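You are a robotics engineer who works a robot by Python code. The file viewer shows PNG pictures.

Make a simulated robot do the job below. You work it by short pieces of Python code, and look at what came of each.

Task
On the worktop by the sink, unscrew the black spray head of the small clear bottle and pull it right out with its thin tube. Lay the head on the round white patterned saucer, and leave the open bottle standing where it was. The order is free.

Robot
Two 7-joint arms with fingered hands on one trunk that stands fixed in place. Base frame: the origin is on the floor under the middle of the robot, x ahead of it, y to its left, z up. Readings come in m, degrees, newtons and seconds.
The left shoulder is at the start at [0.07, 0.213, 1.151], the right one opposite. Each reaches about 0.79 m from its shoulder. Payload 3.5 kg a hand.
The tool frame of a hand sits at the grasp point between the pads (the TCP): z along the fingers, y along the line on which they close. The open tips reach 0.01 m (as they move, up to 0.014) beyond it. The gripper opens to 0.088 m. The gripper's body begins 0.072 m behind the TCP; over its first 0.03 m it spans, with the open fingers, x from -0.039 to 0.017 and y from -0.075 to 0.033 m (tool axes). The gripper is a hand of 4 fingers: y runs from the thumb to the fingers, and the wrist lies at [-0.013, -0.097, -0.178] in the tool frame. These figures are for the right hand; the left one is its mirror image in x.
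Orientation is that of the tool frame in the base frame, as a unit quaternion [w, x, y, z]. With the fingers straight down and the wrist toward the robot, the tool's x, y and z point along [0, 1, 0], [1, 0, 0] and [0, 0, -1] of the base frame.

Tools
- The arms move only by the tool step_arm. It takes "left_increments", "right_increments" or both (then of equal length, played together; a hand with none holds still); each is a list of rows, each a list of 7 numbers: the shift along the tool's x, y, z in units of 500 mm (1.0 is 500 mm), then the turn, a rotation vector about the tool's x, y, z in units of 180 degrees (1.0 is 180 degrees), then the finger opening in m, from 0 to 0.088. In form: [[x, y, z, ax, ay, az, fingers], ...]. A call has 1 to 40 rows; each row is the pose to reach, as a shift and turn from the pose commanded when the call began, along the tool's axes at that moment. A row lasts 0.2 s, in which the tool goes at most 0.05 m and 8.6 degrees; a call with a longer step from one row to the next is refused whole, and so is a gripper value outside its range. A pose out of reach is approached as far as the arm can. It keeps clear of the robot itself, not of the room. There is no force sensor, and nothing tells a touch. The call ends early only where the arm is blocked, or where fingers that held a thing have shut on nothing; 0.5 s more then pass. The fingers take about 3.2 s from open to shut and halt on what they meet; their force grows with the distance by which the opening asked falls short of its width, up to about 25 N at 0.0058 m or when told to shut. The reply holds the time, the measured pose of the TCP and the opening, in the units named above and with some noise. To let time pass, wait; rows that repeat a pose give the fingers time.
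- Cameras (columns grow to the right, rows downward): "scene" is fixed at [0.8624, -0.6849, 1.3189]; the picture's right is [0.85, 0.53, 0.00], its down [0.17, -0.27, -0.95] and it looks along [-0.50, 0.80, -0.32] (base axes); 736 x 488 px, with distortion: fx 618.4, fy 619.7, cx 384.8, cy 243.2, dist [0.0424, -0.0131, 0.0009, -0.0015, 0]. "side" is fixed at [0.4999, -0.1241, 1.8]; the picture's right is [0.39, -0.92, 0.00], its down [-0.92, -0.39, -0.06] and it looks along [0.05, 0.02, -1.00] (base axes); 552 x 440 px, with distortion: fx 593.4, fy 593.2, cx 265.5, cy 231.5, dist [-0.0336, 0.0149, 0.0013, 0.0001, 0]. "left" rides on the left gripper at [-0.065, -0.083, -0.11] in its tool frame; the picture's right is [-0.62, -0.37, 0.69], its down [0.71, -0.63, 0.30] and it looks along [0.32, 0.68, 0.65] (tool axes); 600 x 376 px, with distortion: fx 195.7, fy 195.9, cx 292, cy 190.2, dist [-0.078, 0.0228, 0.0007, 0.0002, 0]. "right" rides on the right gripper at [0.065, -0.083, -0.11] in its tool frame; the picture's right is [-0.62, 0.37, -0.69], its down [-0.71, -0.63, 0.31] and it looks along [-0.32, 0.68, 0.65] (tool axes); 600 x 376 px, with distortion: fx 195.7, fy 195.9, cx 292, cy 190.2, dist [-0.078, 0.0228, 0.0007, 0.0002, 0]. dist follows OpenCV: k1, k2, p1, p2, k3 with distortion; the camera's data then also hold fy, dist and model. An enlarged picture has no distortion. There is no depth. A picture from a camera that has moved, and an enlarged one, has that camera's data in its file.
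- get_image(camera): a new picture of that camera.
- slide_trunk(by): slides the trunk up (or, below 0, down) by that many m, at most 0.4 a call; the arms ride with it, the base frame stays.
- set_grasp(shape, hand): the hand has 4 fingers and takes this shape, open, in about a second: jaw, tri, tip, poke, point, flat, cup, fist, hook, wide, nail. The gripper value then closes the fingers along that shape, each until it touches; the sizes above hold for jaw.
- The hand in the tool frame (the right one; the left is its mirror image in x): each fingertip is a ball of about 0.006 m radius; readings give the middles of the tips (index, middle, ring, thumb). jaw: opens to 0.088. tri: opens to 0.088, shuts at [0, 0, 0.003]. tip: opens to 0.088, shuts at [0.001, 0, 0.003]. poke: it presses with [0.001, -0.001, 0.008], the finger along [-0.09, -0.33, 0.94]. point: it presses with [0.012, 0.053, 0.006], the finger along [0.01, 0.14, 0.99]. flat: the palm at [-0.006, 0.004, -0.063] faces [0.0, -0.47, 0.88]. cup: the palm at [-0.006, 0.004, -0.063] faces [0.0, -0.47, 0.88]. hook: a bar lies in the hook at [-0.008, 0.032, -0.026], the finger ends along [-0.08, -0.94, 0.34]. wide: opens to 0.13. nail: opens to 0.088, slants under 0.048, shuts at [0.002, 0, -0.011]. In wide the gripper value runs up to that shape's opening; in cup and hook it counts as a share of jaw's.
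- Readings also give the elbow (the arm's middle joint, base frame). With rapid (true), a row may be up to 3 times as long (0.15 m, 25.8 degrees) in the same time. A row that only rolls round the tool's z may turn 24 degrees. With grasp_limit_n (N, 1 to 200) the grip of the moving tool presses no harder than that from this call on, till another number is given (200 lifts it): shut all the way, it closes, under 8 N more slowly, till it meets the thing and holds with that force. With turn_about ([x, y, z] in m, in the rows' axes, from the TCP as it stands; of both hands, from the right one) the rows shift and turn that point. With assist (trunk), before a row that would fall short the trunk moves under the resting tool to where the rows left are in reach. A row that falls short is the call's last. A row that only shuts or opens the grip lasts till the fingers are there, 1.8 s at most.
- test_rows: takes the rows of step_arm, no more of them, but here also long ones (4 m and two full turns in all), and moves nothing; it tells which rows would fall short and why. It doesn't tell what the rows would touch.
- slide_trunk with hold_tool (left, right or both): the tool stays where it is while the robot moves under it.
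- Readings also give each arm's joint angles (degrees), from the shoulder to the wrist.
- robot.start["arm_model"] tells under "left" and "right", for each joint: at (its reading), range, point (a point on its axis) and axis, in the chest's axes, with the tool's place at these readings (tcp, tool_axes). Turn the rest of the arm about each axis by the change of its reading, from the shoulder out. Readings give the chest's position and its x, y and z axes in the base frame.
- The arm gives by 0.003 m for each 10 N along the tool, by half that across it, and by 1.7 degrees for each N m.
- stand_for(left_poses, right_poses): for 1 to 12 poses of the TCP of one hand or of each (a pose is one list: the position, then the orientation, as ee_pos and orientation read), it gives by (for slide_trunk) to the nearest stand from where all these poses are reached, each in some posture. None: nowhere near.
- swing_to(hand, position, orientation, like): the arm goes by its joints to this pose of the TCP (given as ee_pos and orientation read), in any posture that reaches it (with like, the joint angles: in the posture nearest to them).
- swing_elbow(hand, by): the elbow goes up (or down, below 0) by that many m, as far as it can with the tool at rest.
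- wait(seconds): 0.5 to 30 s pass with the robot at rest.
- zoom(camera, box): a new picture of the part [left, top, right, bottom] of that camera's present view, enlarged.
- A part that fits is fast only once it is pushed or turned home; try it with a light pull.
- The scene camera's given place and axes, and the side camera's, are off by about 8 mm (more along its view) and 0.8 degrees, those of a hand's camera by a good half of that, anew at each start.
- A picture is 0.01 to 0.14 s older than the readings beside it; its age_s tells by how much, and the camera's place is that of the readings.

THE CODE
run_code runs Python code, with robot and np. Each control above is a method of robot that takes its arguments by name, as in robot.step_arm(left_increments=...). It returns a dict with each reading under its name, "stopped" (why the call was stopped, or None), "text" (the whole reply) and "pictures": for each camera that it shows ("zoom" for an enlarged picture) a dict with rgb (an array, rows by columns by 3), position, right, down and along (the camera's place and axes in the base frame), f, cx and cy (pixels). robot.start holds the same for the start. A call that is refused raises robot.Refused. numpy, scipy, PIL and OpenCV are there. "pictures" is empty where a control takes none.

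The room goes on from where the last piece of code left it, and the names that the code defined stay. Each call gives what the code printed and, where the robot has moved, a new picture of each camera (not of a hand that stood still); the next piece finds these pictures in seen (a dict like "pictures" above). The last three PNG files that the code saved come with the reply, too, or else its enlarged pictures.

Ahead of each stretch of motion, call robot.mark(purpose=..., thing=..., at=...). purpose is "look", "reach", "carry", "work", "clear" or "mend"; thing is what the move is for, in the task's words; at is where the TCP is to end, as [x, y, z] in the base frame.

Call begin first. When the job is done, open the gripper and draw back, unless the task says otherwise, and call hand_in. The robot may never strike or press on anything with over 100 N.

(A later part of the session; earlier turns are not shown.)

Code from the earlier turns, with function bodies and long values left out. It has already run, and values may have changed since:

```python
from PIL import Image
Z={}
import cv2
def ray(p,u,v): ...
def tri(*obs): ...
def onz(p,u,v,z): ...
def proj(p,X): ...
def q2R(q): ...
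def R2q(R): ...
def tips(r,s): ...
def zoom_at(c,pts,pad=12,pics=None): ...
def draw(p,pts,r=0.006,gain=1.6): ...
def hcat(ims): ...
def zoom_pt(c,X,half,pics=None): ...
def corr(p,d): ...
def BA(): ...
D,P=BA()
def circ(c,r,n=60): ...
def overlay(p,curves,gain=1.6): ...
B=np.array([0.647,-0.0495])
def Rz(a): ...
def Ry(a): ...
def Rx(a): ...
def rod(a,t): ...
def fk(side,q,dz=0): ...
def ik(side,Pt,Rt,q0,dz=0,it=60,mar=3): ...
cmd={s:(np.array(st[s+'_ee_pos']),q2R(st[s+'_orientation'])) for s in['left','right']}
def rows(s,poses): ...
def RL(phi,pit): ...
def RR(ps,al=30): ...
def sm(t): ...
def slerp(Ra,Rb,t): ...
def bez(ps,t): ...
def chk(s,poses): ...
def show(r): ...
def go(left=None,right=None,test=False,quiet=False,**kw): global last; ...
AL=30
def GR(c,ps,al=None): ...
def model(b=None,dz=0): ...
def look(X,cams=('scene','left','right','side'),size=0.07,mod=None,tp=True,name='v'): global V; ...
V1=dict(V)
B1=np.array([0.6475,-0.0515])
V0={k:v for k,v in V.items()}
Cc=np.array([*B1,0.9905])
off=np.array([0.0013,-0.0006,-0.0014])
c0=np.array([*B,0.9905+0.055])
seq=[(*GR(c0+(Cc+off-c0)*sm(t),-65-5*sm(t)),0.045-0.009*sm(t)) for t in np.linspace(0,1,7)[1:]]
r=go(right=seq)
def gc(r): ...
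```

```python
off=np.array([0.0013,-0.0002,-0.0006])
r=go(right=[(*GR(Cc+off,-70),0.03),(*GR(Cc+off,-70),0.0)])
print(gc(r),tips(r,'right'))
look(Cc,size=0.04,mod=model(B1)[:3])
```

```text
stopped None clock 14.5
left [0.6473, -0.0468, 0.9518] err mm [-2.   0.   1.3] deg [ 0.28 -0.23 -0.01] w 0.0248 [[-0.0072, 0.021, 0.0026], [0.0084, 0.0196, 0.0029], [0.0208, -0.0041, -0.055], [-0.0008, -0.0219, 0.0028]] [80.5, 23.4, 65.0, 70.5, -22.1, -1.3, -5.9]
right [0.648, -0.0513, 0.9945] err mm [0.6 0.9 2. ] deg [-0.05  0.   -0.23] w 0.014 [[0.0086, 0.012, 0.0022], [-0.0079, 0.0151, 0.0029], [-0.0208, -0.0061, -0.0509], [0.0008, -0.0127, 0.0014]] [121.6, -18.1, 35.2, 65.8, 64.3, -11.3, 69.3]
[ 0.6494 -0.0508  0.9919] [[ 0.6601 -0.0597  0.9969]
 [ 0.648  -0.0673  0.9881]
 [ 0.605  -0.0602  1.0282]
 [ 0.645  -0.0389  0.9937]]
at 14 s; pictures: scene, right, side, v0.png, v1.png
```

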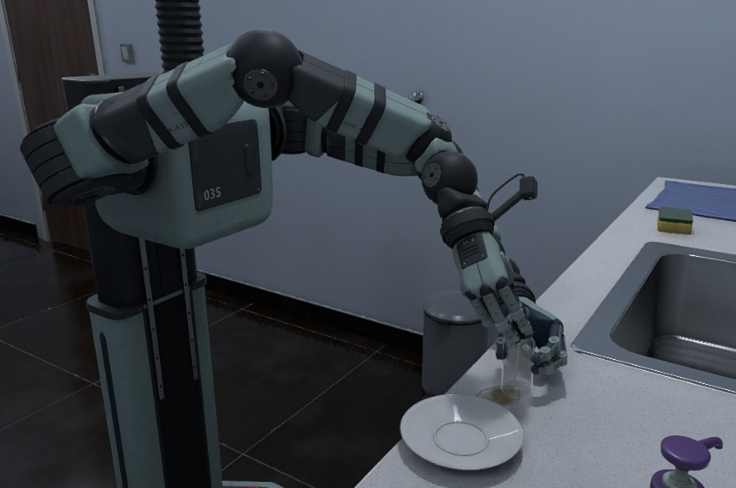

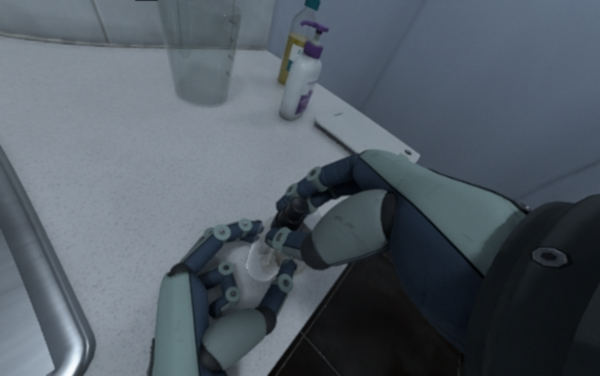

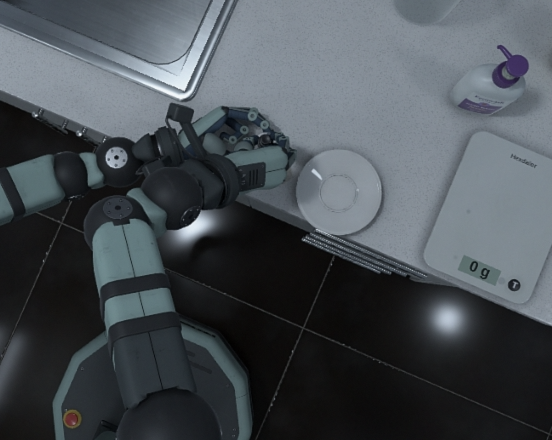

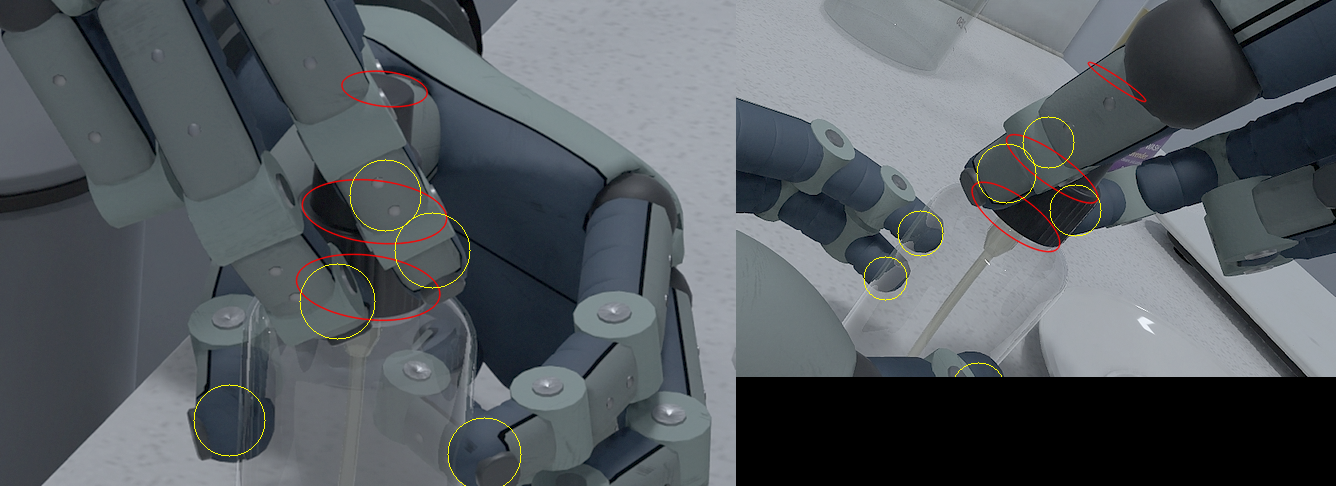

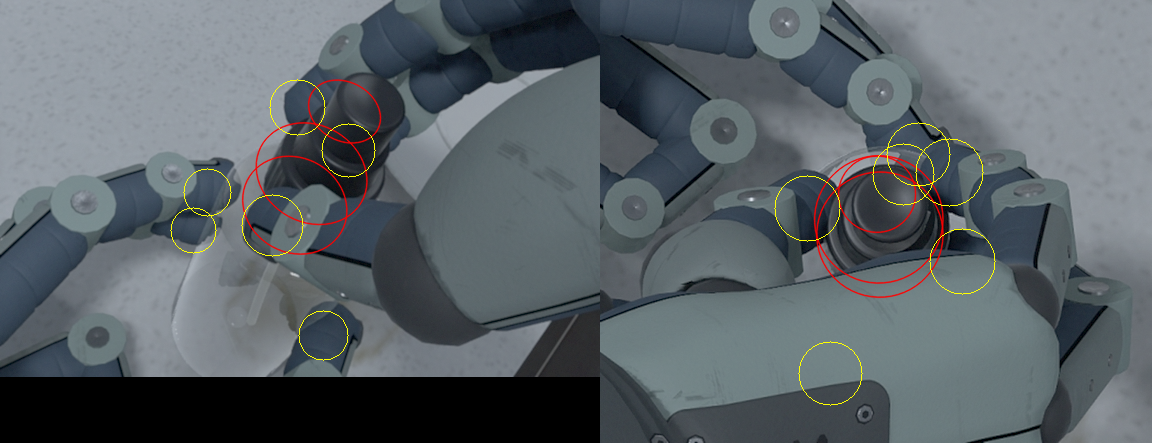

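```python
robot.mark(purpose='work',thing='black spray head',at=[float(v) for v in GR(Cc,45)[0]])
angs=[-67,-62,-55,-47,-39,-31,-25]
r=go(right=[(*GR(Cc+off+[0,0,0.0003*(a+70)/45],a),0.0) for a in angs])
print(gc(r),tips(r,'right'))
look(Cc-[0,0,.02],size=0.065,mod=model(B1))
```

```text
stopped None clock 16.4
left [0.6477, -0.0471, 0.9532] err mm [-1.6 -0.3  2.7] deg [ 0.4  -0.36  0.21] w 0.0239 [[-0.0077, 0.0201, 0.003], [0.0062, 0.0198, 0.0027], [0.0208, -0.0041, -0.055], [0.0003, -0.0229, 0.003]] [80.6, 23.4, 65.0, 70.6, -21.9, -1.0, -5.8]
right [0.6465, -0.052, 0.9974] err mm [-1.7  1.1  4.6] deg [-0.07 -0.16  0.1 ] w 0.0122 [[0.006, 0.009, 0.0023], [-0.0078, 0.0158, 0.0038], [-0.021, -0.0032, -0.0558], [0.0003, -0.0108, 0.002]] [129.5, 4.3, 30.8, 89.2, 24.1, 5.4, 32.5]
[ 0.6471 -0.0506  0.9948] [[ 0.6573 -0.05    0.9984]
 [ 0.6588 -0.0631  0.9903]
 [ 0.6241 -0.0924  1.0352]
 [ 0.6372 -0.0463  0.9958]]
at 16 s; pictures: scene, right, side, v0.png, v1.png
```

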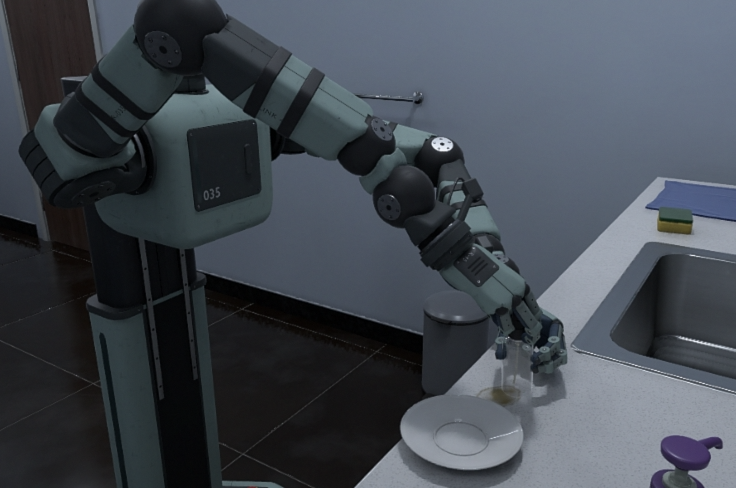

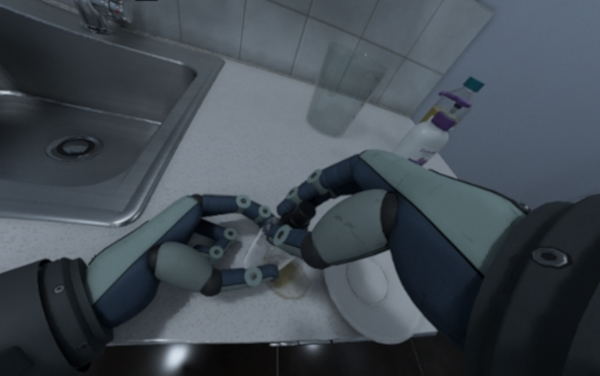

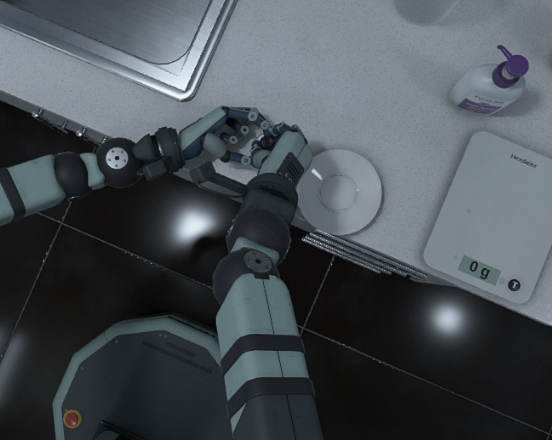

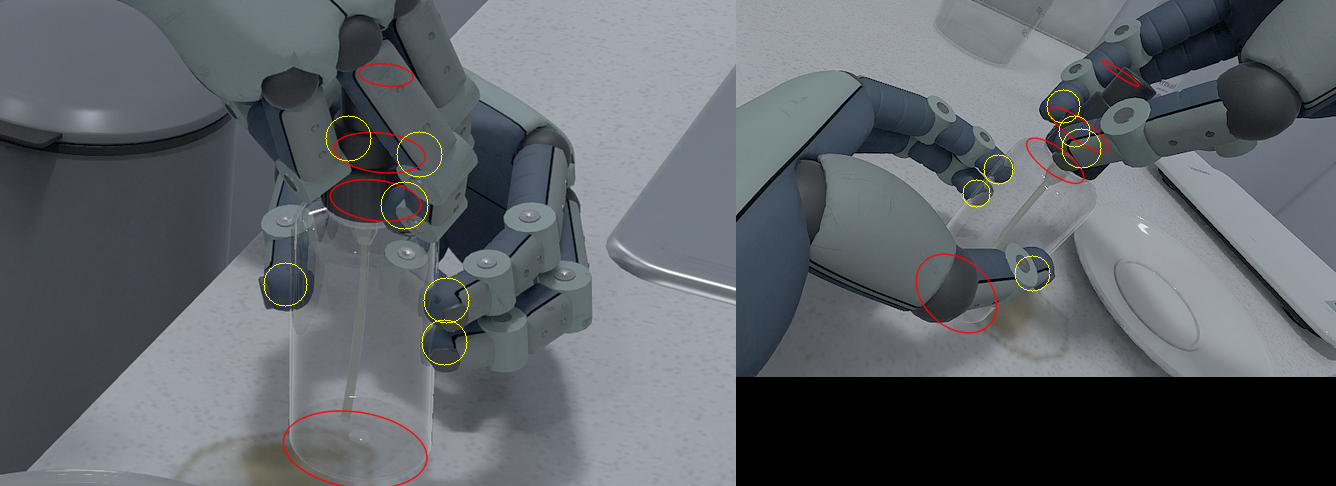

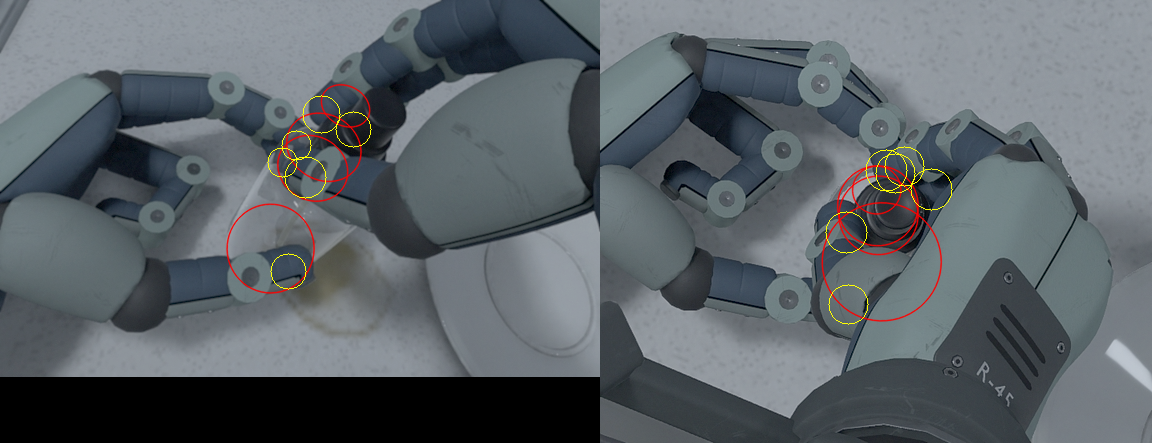

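```python
print(last['text'])
look(np.array([*B1,0.955]),cams=('scene','left'),size=0.05,tp=False,name='w');V1=dict(V)
look(np.array([B1[0],B1[1]-.005,1.0]),size=0.025,tp=False)
```

```text
clock: 16.4
left_ee_pos: [0.6477, -0.0471, 0.9532]
left_orientation: [0.463, 0.534, 0.552, -0.442]
left_gripper_width: 0.0239
left_shape: tri
left_fingertips: [[-0.0077, 0.0201, 0.003], [0.0062, 0.0198, 0.0027], [0.0208, -0.0041, -0.055], [0.0003, -0.0229, 0.003]]
left_joint angles: [80.6, 23.4, 65.0, 70.6, -21.9, -1.0, -5.8]
left_elbow: [0.3484, 0.3054, 1.0955]
right_ee_pos: [0.6465, -0.052, 0.9974]
right_orientation: [-0.138, 0.814, 0.52, 0.219]
right_gripper_width: 0.0122
right_shape: tri
right_fingertips: [[0.006, 0.009, 0.0023], [-0.0078, 0.0158, 0.0038], [-0.021, -0.0032, -0.0558], [0.0003, -0.0108, 0.002]]
right_joint angles: [129.5, 4.3, 30.8, 89.2, 24.1, 5.4, 32.5]
right_elbow: [0.3168, -0.2186, 1.3212]
right joints allow a turn about the tool's z of: [80.0, -110.0]
trunk travel left (down, up): [-0.714, 0.126]
chest position: [0.0036, 0.0002, 1.1519]
chest axes: [[1.0, 0.0, -0.0035], [0.0, 1.0, -0.0001], [0.0035, 0.0001, 1.0]]
at 16 s; pictures: w0.png, v0.png, v1.png
```

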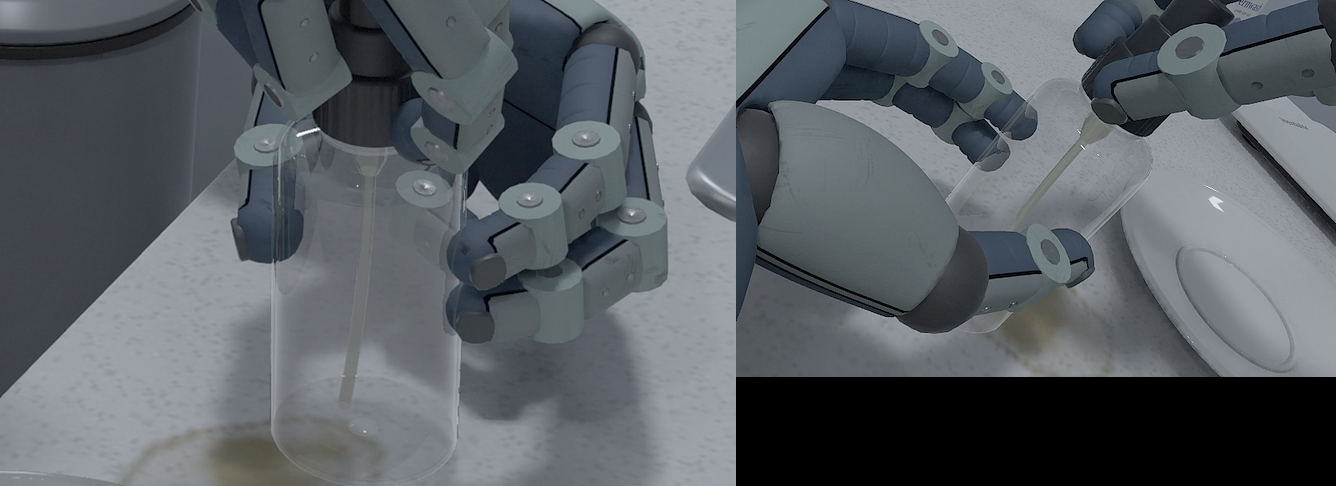

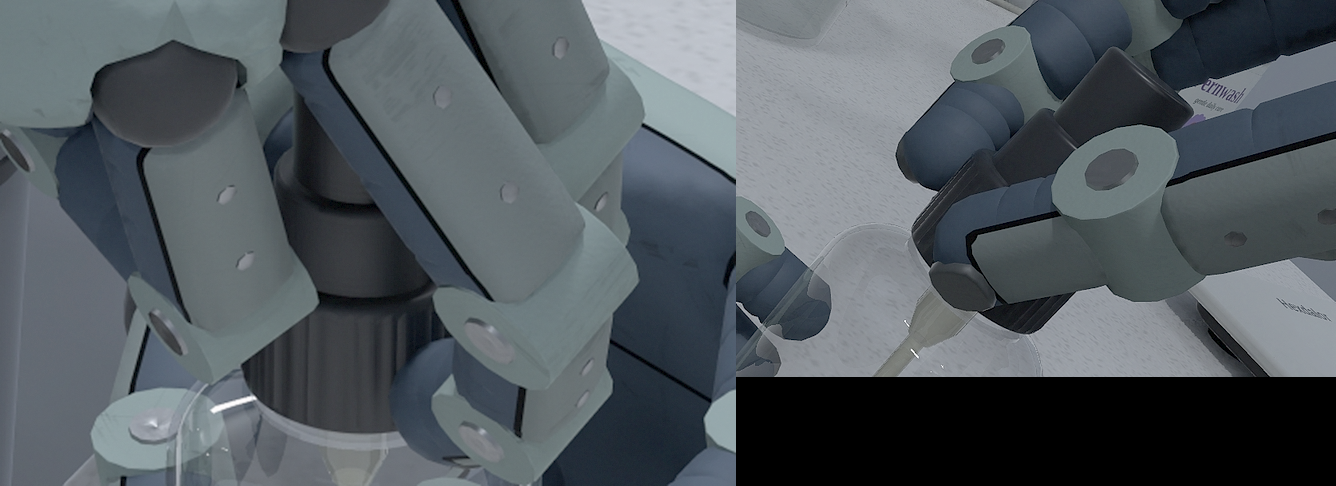

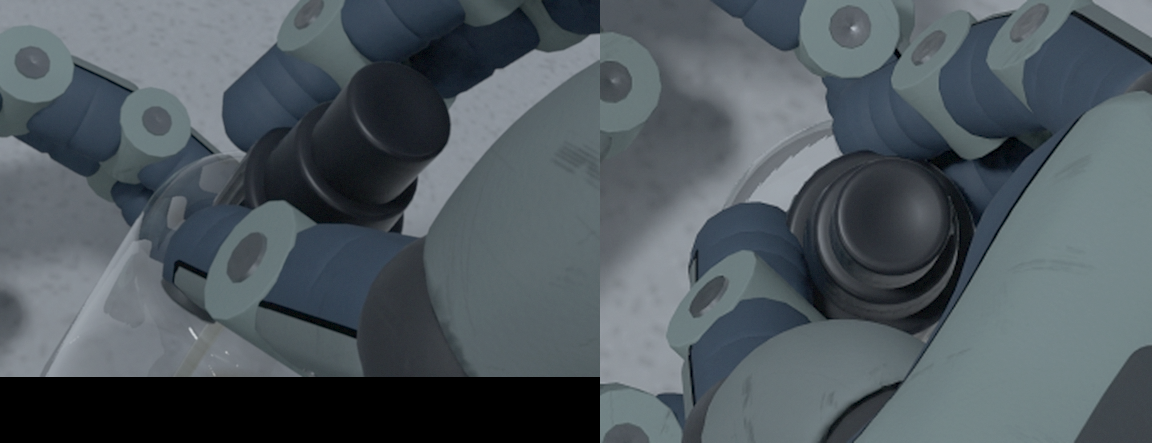

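```python
tp_=tri((V['side'],297,215),(V['left'],416,80));cb=tri((V['scene'],355,382),(V['left'],236,283));print(tp_,cb)
print('bottom',onz(V1['scene'],364,428,0.912),'was',onz(corr(Z['a'],D['scene']),353,380,0.912))
def cyl(c,ax,r,n=60):
    ax=np.array(ax)/np.linalg.norm(ax);u=np.cross(ax,[1,0,0.01]);u/=np.linalg.norm(u);v=np.cross(ax,u);a=np.linspace(0,2*np.pi,n)
    return np.array(c)+r*(np.outer(np.cos(a),u)+np.outer(np.sin(a),v))
bt=onz(V1['scene'],364,428,0.912);ax=tp_[0]-bt;ax/=np.linalg.norm(ax);print(ax)
mod=[cyl(tp_[0]-ax*h,ax,r_) for h,r_ in[(0,.0066),(.0215,.0113),(.0345,.0113),(.046,.0185),(.108,.0185)]]
look(np.array([*B1,0.97]),size=0.06,mod=mod,tp=False)
col=tp_[0]-ax*.028;print(col,q2R(last['right_orientation']).T@(col-last['right_ee_pos']))
```

```text
(array([ 0.6459, -0.0589,  1.0193]), [array([0.0001, 0.    , 0.    ]), array([-0.0001, -0.    , -0.    ])]) (array([ 0.6468, -0.0567,  0.9848]), [array([-0., -0., -0.]), array([0., 0., 0.])])
bottom [ 0.6476 -0.0478  0.912 ] was [ 0.6482 -0.0512  0.912 ]
[-0.0161 -0.1028  0.9946]
[ 0.6463 -0.0561  0.9915] [-0.0062  0.0015  0.0032]
at 16 s; pictures: v0.png, v1.png
```

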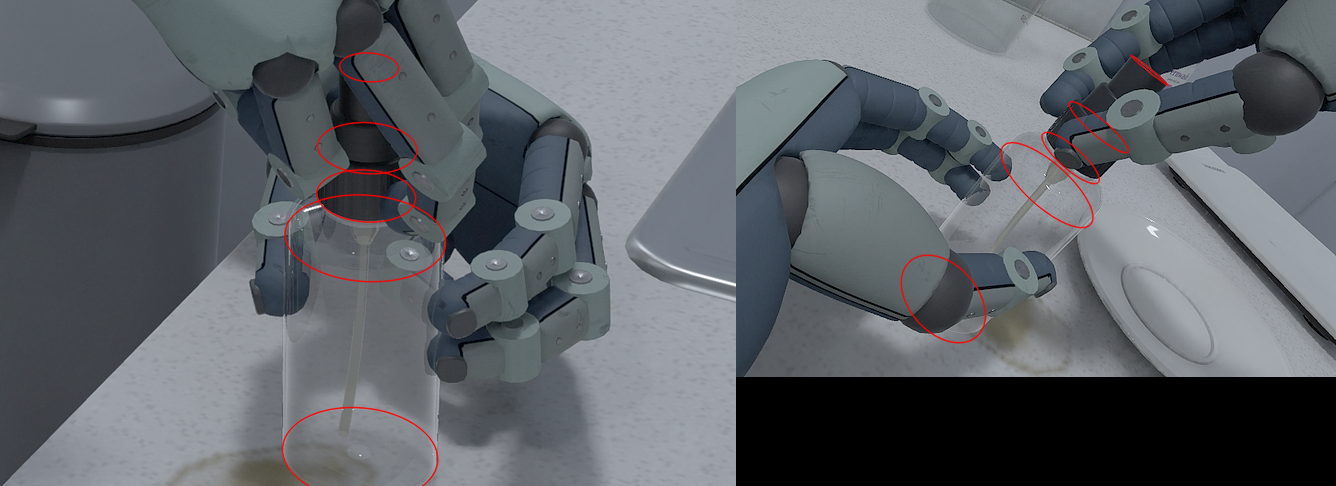

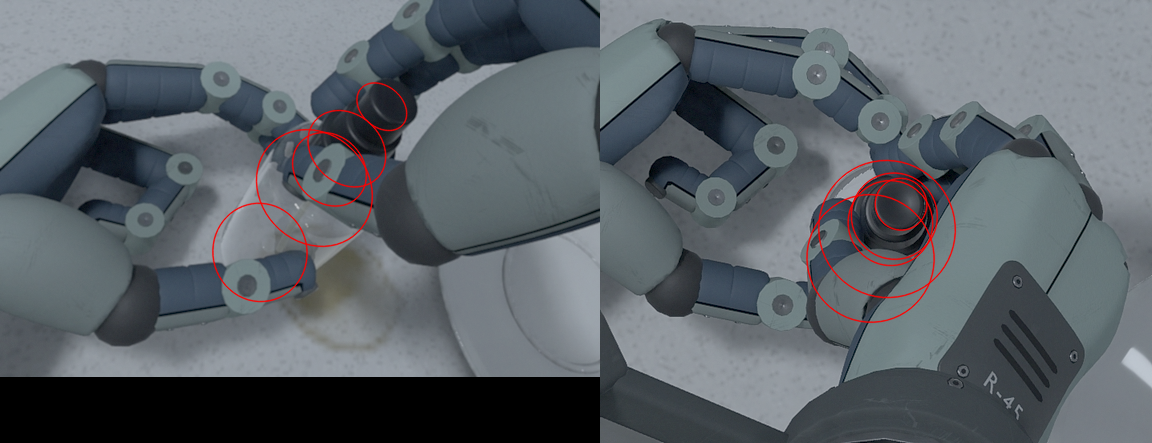

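```python
k=np.array([-0.0062,0.0015,0.0032]);pc=cmd['right'][0]+cmd['right'][1]@k
def GK(c,ps,k,al=None):
    R=RR(ps,AL if al is None else al);return np.array(c)-R@k,R
angs=[-21,-14,-6,2,10,18,26,34,41,45]
seq=[(*GK(pc+np.array([0.001,0.0052,0.0005])*sm((i+1)/4),a,k),0.0) for i,a in enumerate(angs)]
print(go(right=seq,test=True))
r=go(right=seq)
print(np.array(r['right_ee_pos'])+q2R(r['right_orientation'])@k,tips(r,'right'))
look(np.array([*B1,0.955]),cams=('scene','left'),size=0.05,tp=False,name='w');V1=dict(V)
look(np.array([*B1,1.0]),size=0.025,tp=False)
```

```text
every row is in reach
right fingertips at the last pose, as now bent (base frame): [[0.647, -0.039, 0.996], [0.658, -0.042, 0.988], [0.675, -0.084, 1.033], [0.636, -0.056, 0.993]]
stopped None clock 18.9
left [0.6464, -0.0507, 0.9549] err mm [-2.9 -3.9  4.4] deg [ 0.28 -0.33 -0.13] w 0.0233 [[-0.0083, 0.0186, 0.0046], [0.0062, 0.0198, 0.0027], [0.0208, -0.0041, -0.055], [-0.0006, -0.0214, 0.0024]] [80.7, 23.1, 65.0, 70.6, -22.0, -1.2, -5.8]
right [0.6451, -0.0482, 0.9955] err mm [-0.1  2.1  2.2] deg [ 0.24 -0.43  0.61] w 0.0 [[0.0079, -0.0019, -0.0001], [-0.0075, -0.002, -0.0018], [-0.021, -0.0032, -0.0558], [0.0035, 0.0128, -0.006]] [102.6, 9.9, 33.3, 36.2, -23.1, -59.5, -18.3]
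[ 0.6489 -0.0497  0.9897] [[ 0.6389 -0.0448  0.9995]
 [ 0.649  -0.0548  0.9933]
 [ 0.6755 -0.0829  1.0334]
 [ 0.654  -0.0391  1.0026]]
at 19 s; pictures: scene, right, left, side, w0.png, v0.png, v1.png
```

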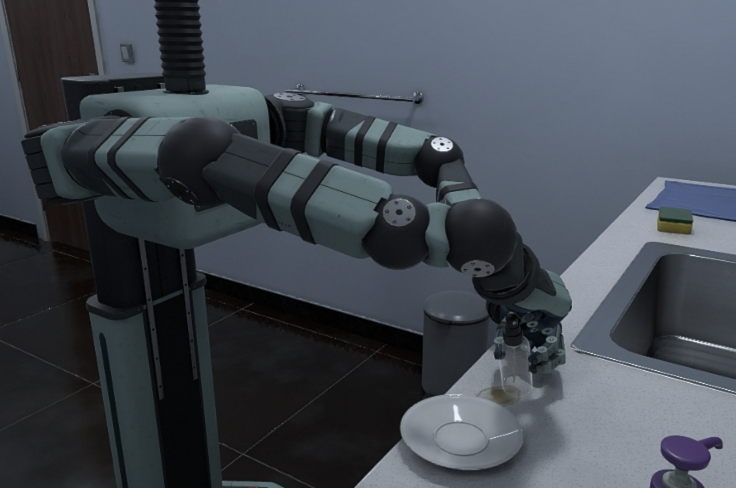

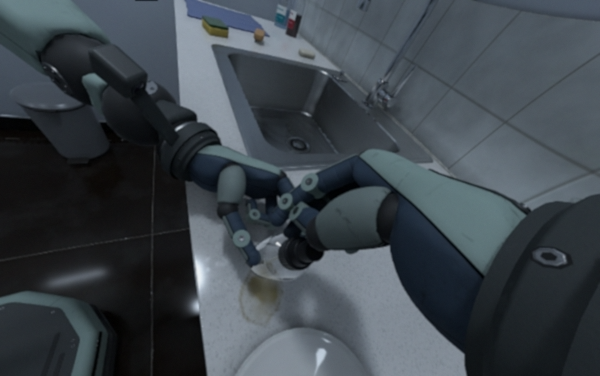

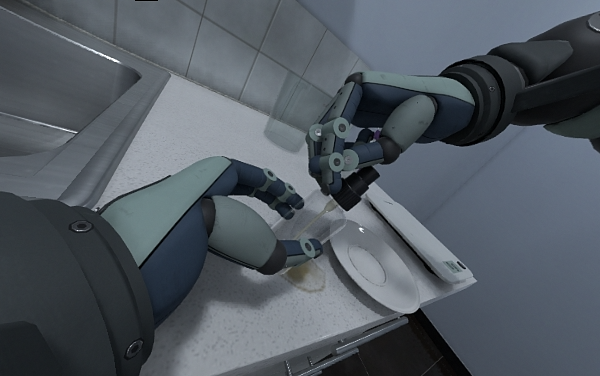

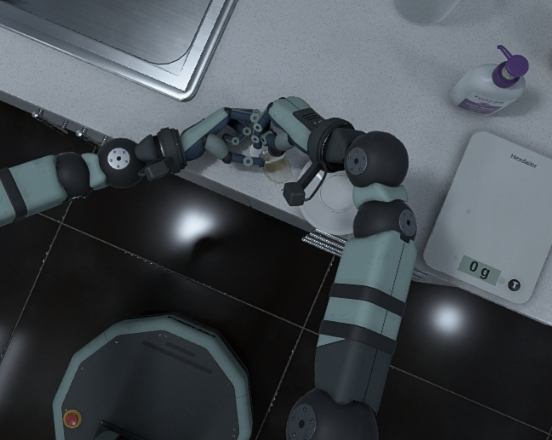

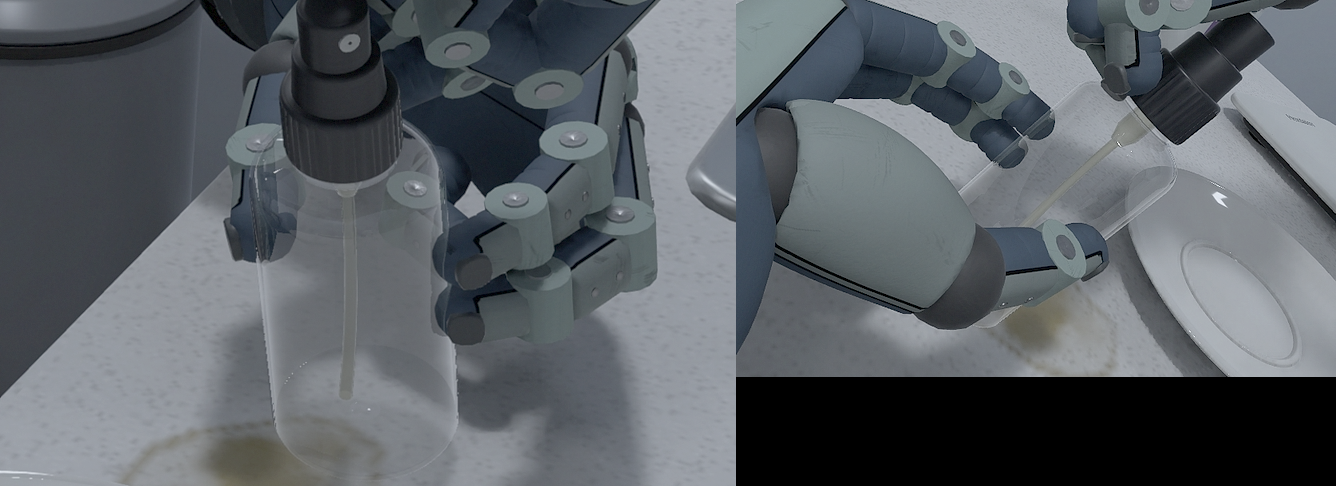

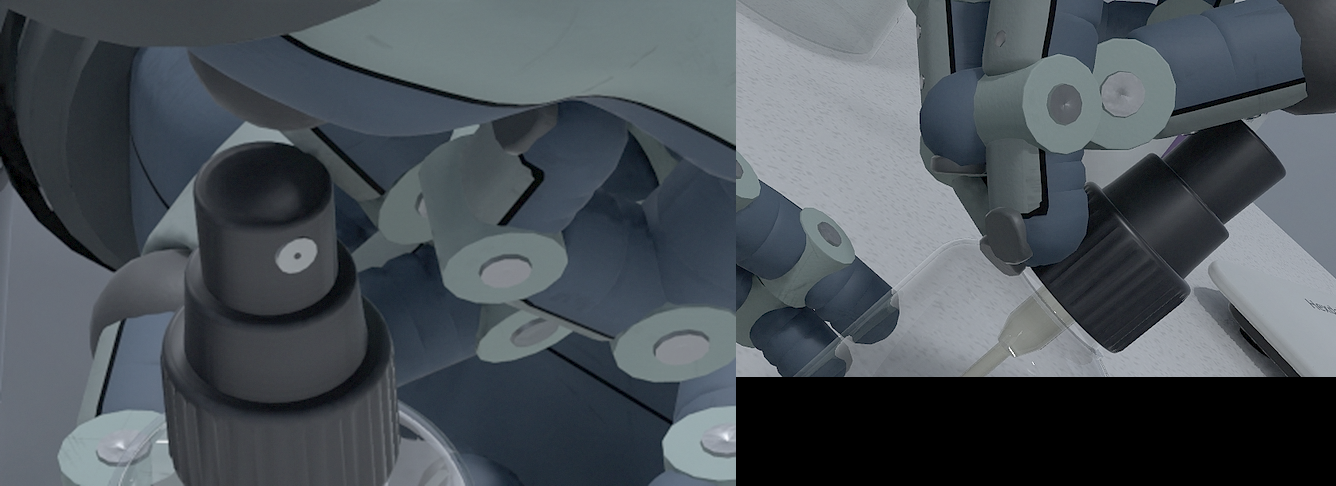

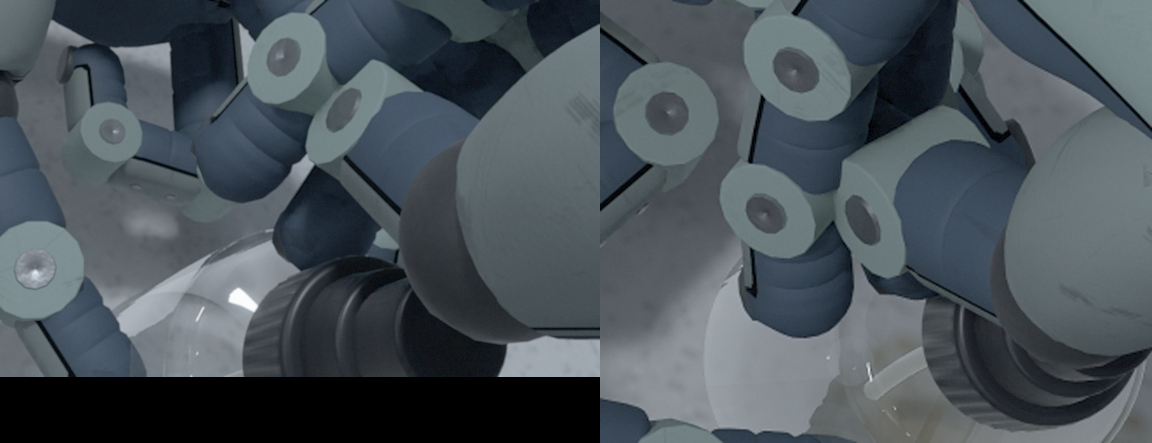

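```python
print(last['chest position'],last['chest axes'])
tp_=tri((V['scene'],263,183),(V['left'],528,146));print(tp_)
cb=tri((V1['scene'],342,150),(V1['left'],425,122));print(cb)
bt=onz(V1['scene'],365,408,0.916);print(bt)
def bmodel(top,ax,dz=0):return [cyl(top-ax*(h+(dz if h>.04 else 0)),ax,r_) for h,r_ in[(0,.0066),(.0215,.0113),(.0345,.0113),(.046,.0185),(.108,.0185)]]
ax=tp_[0]-bt;print(np.linalg.norm(ax));ax/=np.linalg.norm(ax);print(ax)
look(np.array([*B1,0.97]),size=0.07,mod=bmodel(tp_[0],ax),tp=False)
def intool(X,s='right'):return q2R(last[s+'_orientation']).T@(X-np.array(last[s+'_ee_pos']))
print(intool(tp_[0]),intool(tp_[0]-ax*.028),[intool(tp_[0]-ax*h,'left') for h in(.06,.067,.075,.09,.1)])
```

```text
[0.0037, -0.0002, 1.1518] [[1.0, 0.0, -0.0036], [0.0, 1.0, 0.0003], [0.0036, -0.0003, 1.0]]
(array([ 0.6452, -0.0803,  1.0185]), [array([0.0003, 0.0002, 0.0002]), array([-0.0003, -0.0002, -0.0002])])
(array([ 0.6461, -0.073 ,  0.9853]), [array([0.0009, 0.0005, 0.0003]), array([-0.0009, -0.0005, -0.0003])])
[ 0.6472 -0.0469  0.916 ]
0.10776863537851016
[-0.0182 -0.3094  0.9508]
[-0.008  -0.0227 -0.0313] [-0.0163 -0.0163 -0.0053] [array([-0.0084, -0.0004,  0.0097]), array([-0.0014, -0.0003,  0.0087]), array([ 0.0065, -0.0001,  0.0077]), array([0.0213, 0.0002, 0.0056]), array([0.0313, 0.0005, 0.0043])]
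at 19 s; pictures: v0.png, v1.png
```

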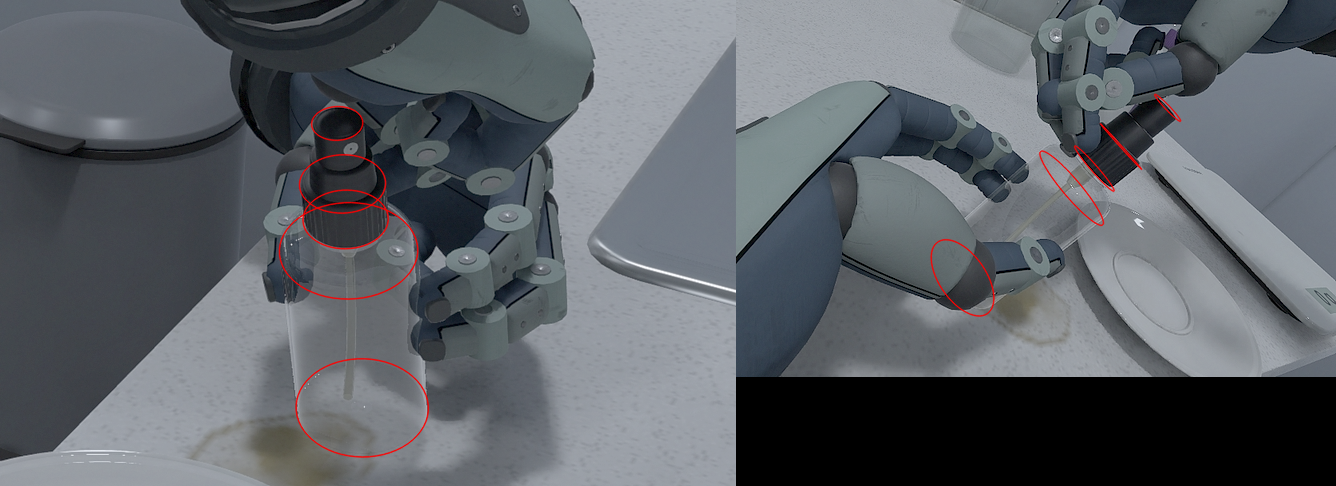

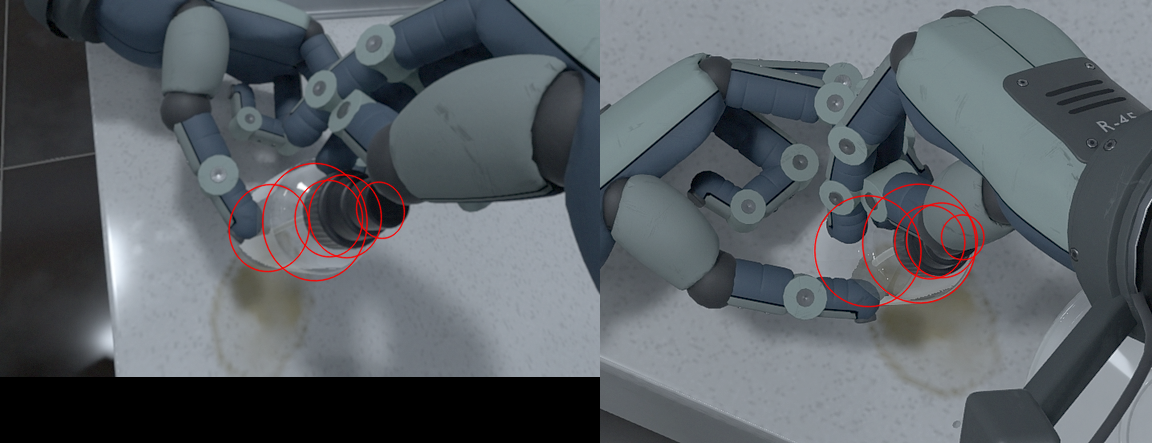

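```python
hov=np.array([0.646,-0.078,1.045])
robot.mark(purpose='mend',thing='small clear bottle',at=[float(v) for v in hov])
p0=cmd['right'][0]
seq=[]
for t in np.linspace(0,1,19)[1:]:
    u=sm((t-0.2)/0.8)
    seq.append((bez([p0,p0+[0,0.006,0.055],hov+[0,0.015,0.003],hov],t),RR(45-70*u,30-30*u),0.0 if t<0.25 else min(0.045,0.045*(t-0.2)/0.6)))
print(chk('right',seq),go(right=seq,test=True))
r=go(right=seq)
look(np.array([*B1,0.97]),size=0.07,mod=bmodel(tp_[0],ax),tp=False)
```

```text
(np.float64(0.008698371110013715), np.float64(7.90574899409261)) every row is in reach
right fingertips at the last pose, as now bent (base frame): [[0.647, -0.069, 1.046], [0.64, -0.083, 1.047], [0.634, -0.095, 1.102], [0.658, -0.08, 1.052]]
stopped None clock 23.0
left [0.647, -0.0469, 0.9541] err mm [-2.3 -0.1  3.6] deg [ 0.04 -0.22 -0.12] w 0.0233 [[-0.0075, 0.0193, 0.003], [0.0068, 0.02, 0.0037], [0.0208, -0.0041, -0.055], [-0.0001, -0.0218, 0.0028]] [80.5, 23.5, 65.0, 70.6, -22.2, -1.4, -5.7]
right [0.6462, -0.0774, 1.0457] err mm [0.2 0.6 0.7] deg [ 0.06 -0.1  -0.16] w 0.0435 [[0.0073, 0.0282, 0.0022], [-0.008, 0.0295, 0.0032], [-0.0208, -0.0061, -0.0467], [-0.0004, -0.0287, 0.003]] [134.6, -17.7, 14.9, 69.1, 30.5, -32.2, 24.9]
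at 23 s; pictures: scene, right, left, side, v0.png, v1.png
```

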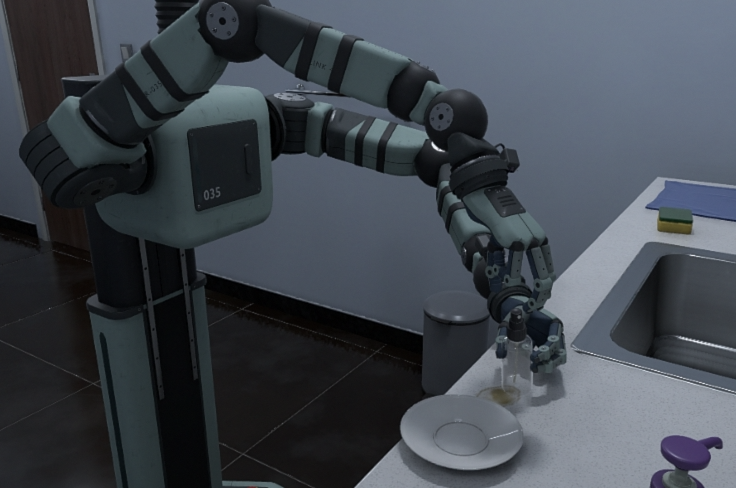

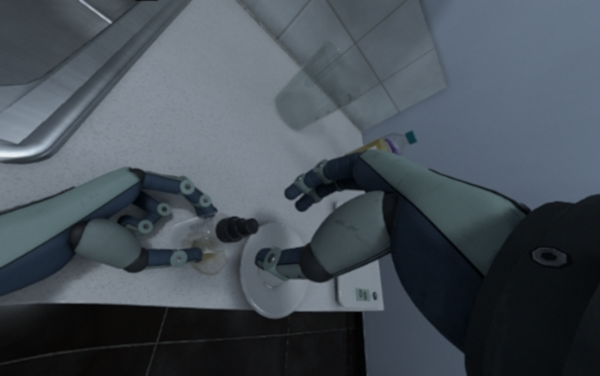

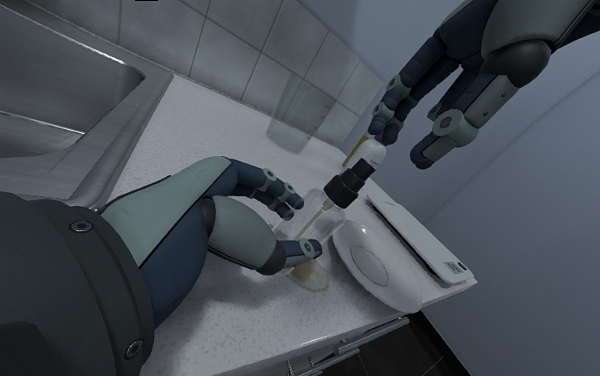

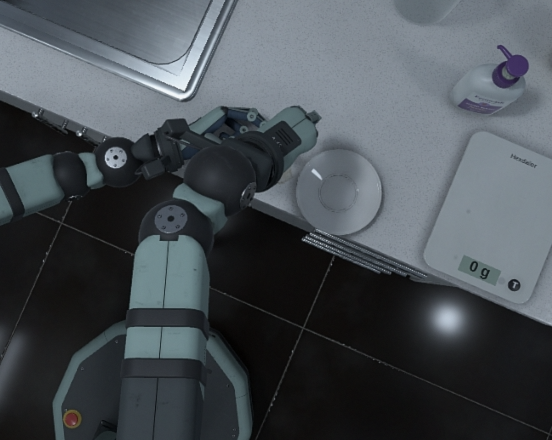

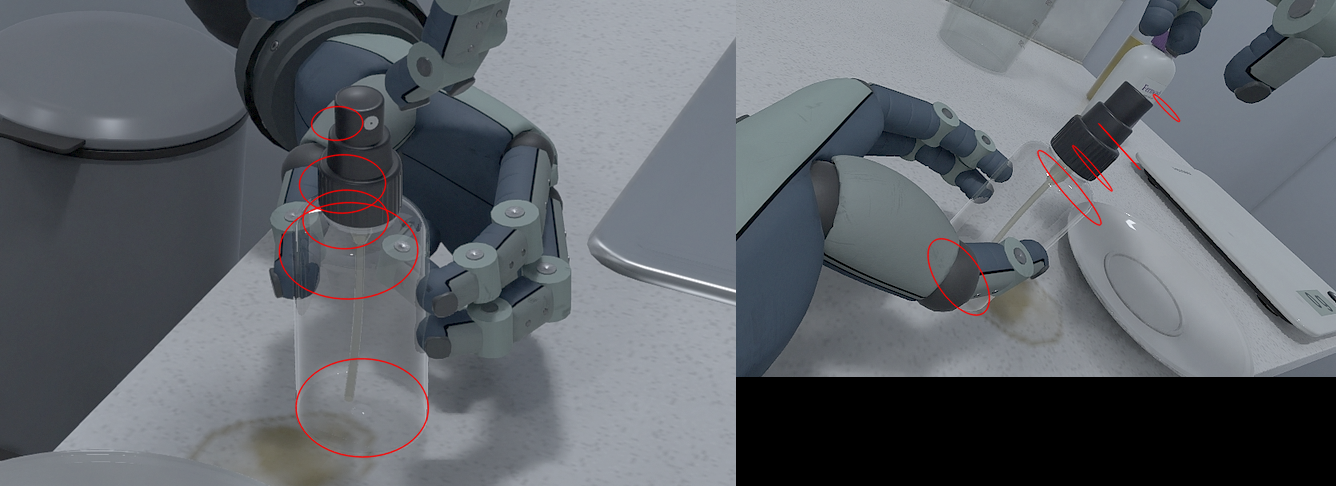

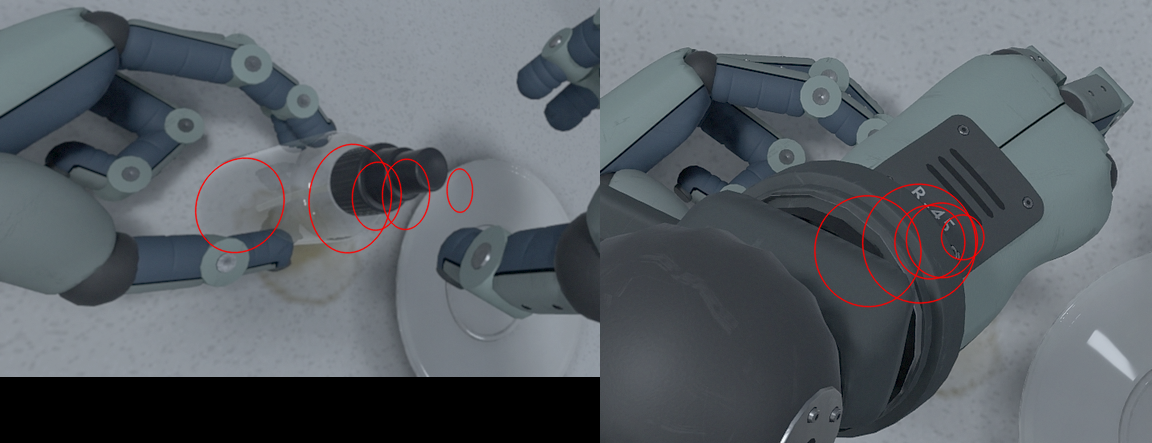

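```python
tp_=tri((V['scene'],359,96),(V['left'],402,93));print(tp_)
bt=onz(V['scene'],362,413,0.913);print(bt)
ax=tp_[0]-bt;print(np.linalg.norm(ax));ax/=np.linalg.norm(ax);print(ax)
print([intool(tp_[0]-ax*h,'left') for h in(.06,.067,.075,.09,.1)])
look(np.array([*B1,0.965]),cams=('scene','left'),size=0.06,mod=bmodel(tp_[0],ax),tp=False,name='w')
look(tp_[0]-ax*0.03,cams=('scene','left'),size=0.025,tp=False)
def upright(p,X,ax,s=14,half=(220,260)):
    # resample about X with the bottle's axis upward, s px/mm
    v=X-p['position'];v/=np.linalg.norm(v);rt=np.cross(v,ax);rt/=np.linalg.norm(rt);up=np.cross(rt,v)
    dst=np.float32([[0,0],[2*half[0],0],[2*half[0],2*half[1]],[0,2*half[1]]])
    src=np.float32([proj(p,X+rt*(a-half[0])/s/1e3-up*(b-half[1])/s/1e3) for a,b in dst])
    return cv2.warpPerspective(draw(p,[],gain=1.8),cv2.getPerspectiveTransform(src,dst),(2*half[0],2*half[1]),flags=cv2.INTER_CUBIC)
Image.fromarray(hcat([upright(V0['left'],np.array([*B1,0.984]),np.array([0,0,1.])),upright(V['left'],tp_[0]-ax*.0345,ax),upright(V0['scene'],np.array([*B1,0.984]),np.array([0,0,1.])),upright(V['scene'],tp_[0]-ax*.0345,ax)])).save('a.png')
```

```text
(array([ 0.6446, -0.0619,  1.0189]), [array([-0.0002, -0.0001, -0.0001]), array([0.0002, 0.0001, 0.0001])])
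[ 0.6471 -0.0457  0.913 ]
0.10712242730201385
[-0.0234 -0.151   0.9883]
[array([-0.0064, -0.0012,  0.0049]), array([ 0.0006, -0.001 ,  0.005 ]), array([ 0.0086, -0.0008,  0.0052]), array([ 0.0236, -0.0004,  0.0056]), array([ 0.0336, -0.0002,  0.0058])]
at 23 s; pictures: w0.png, v0.png, a.png
```

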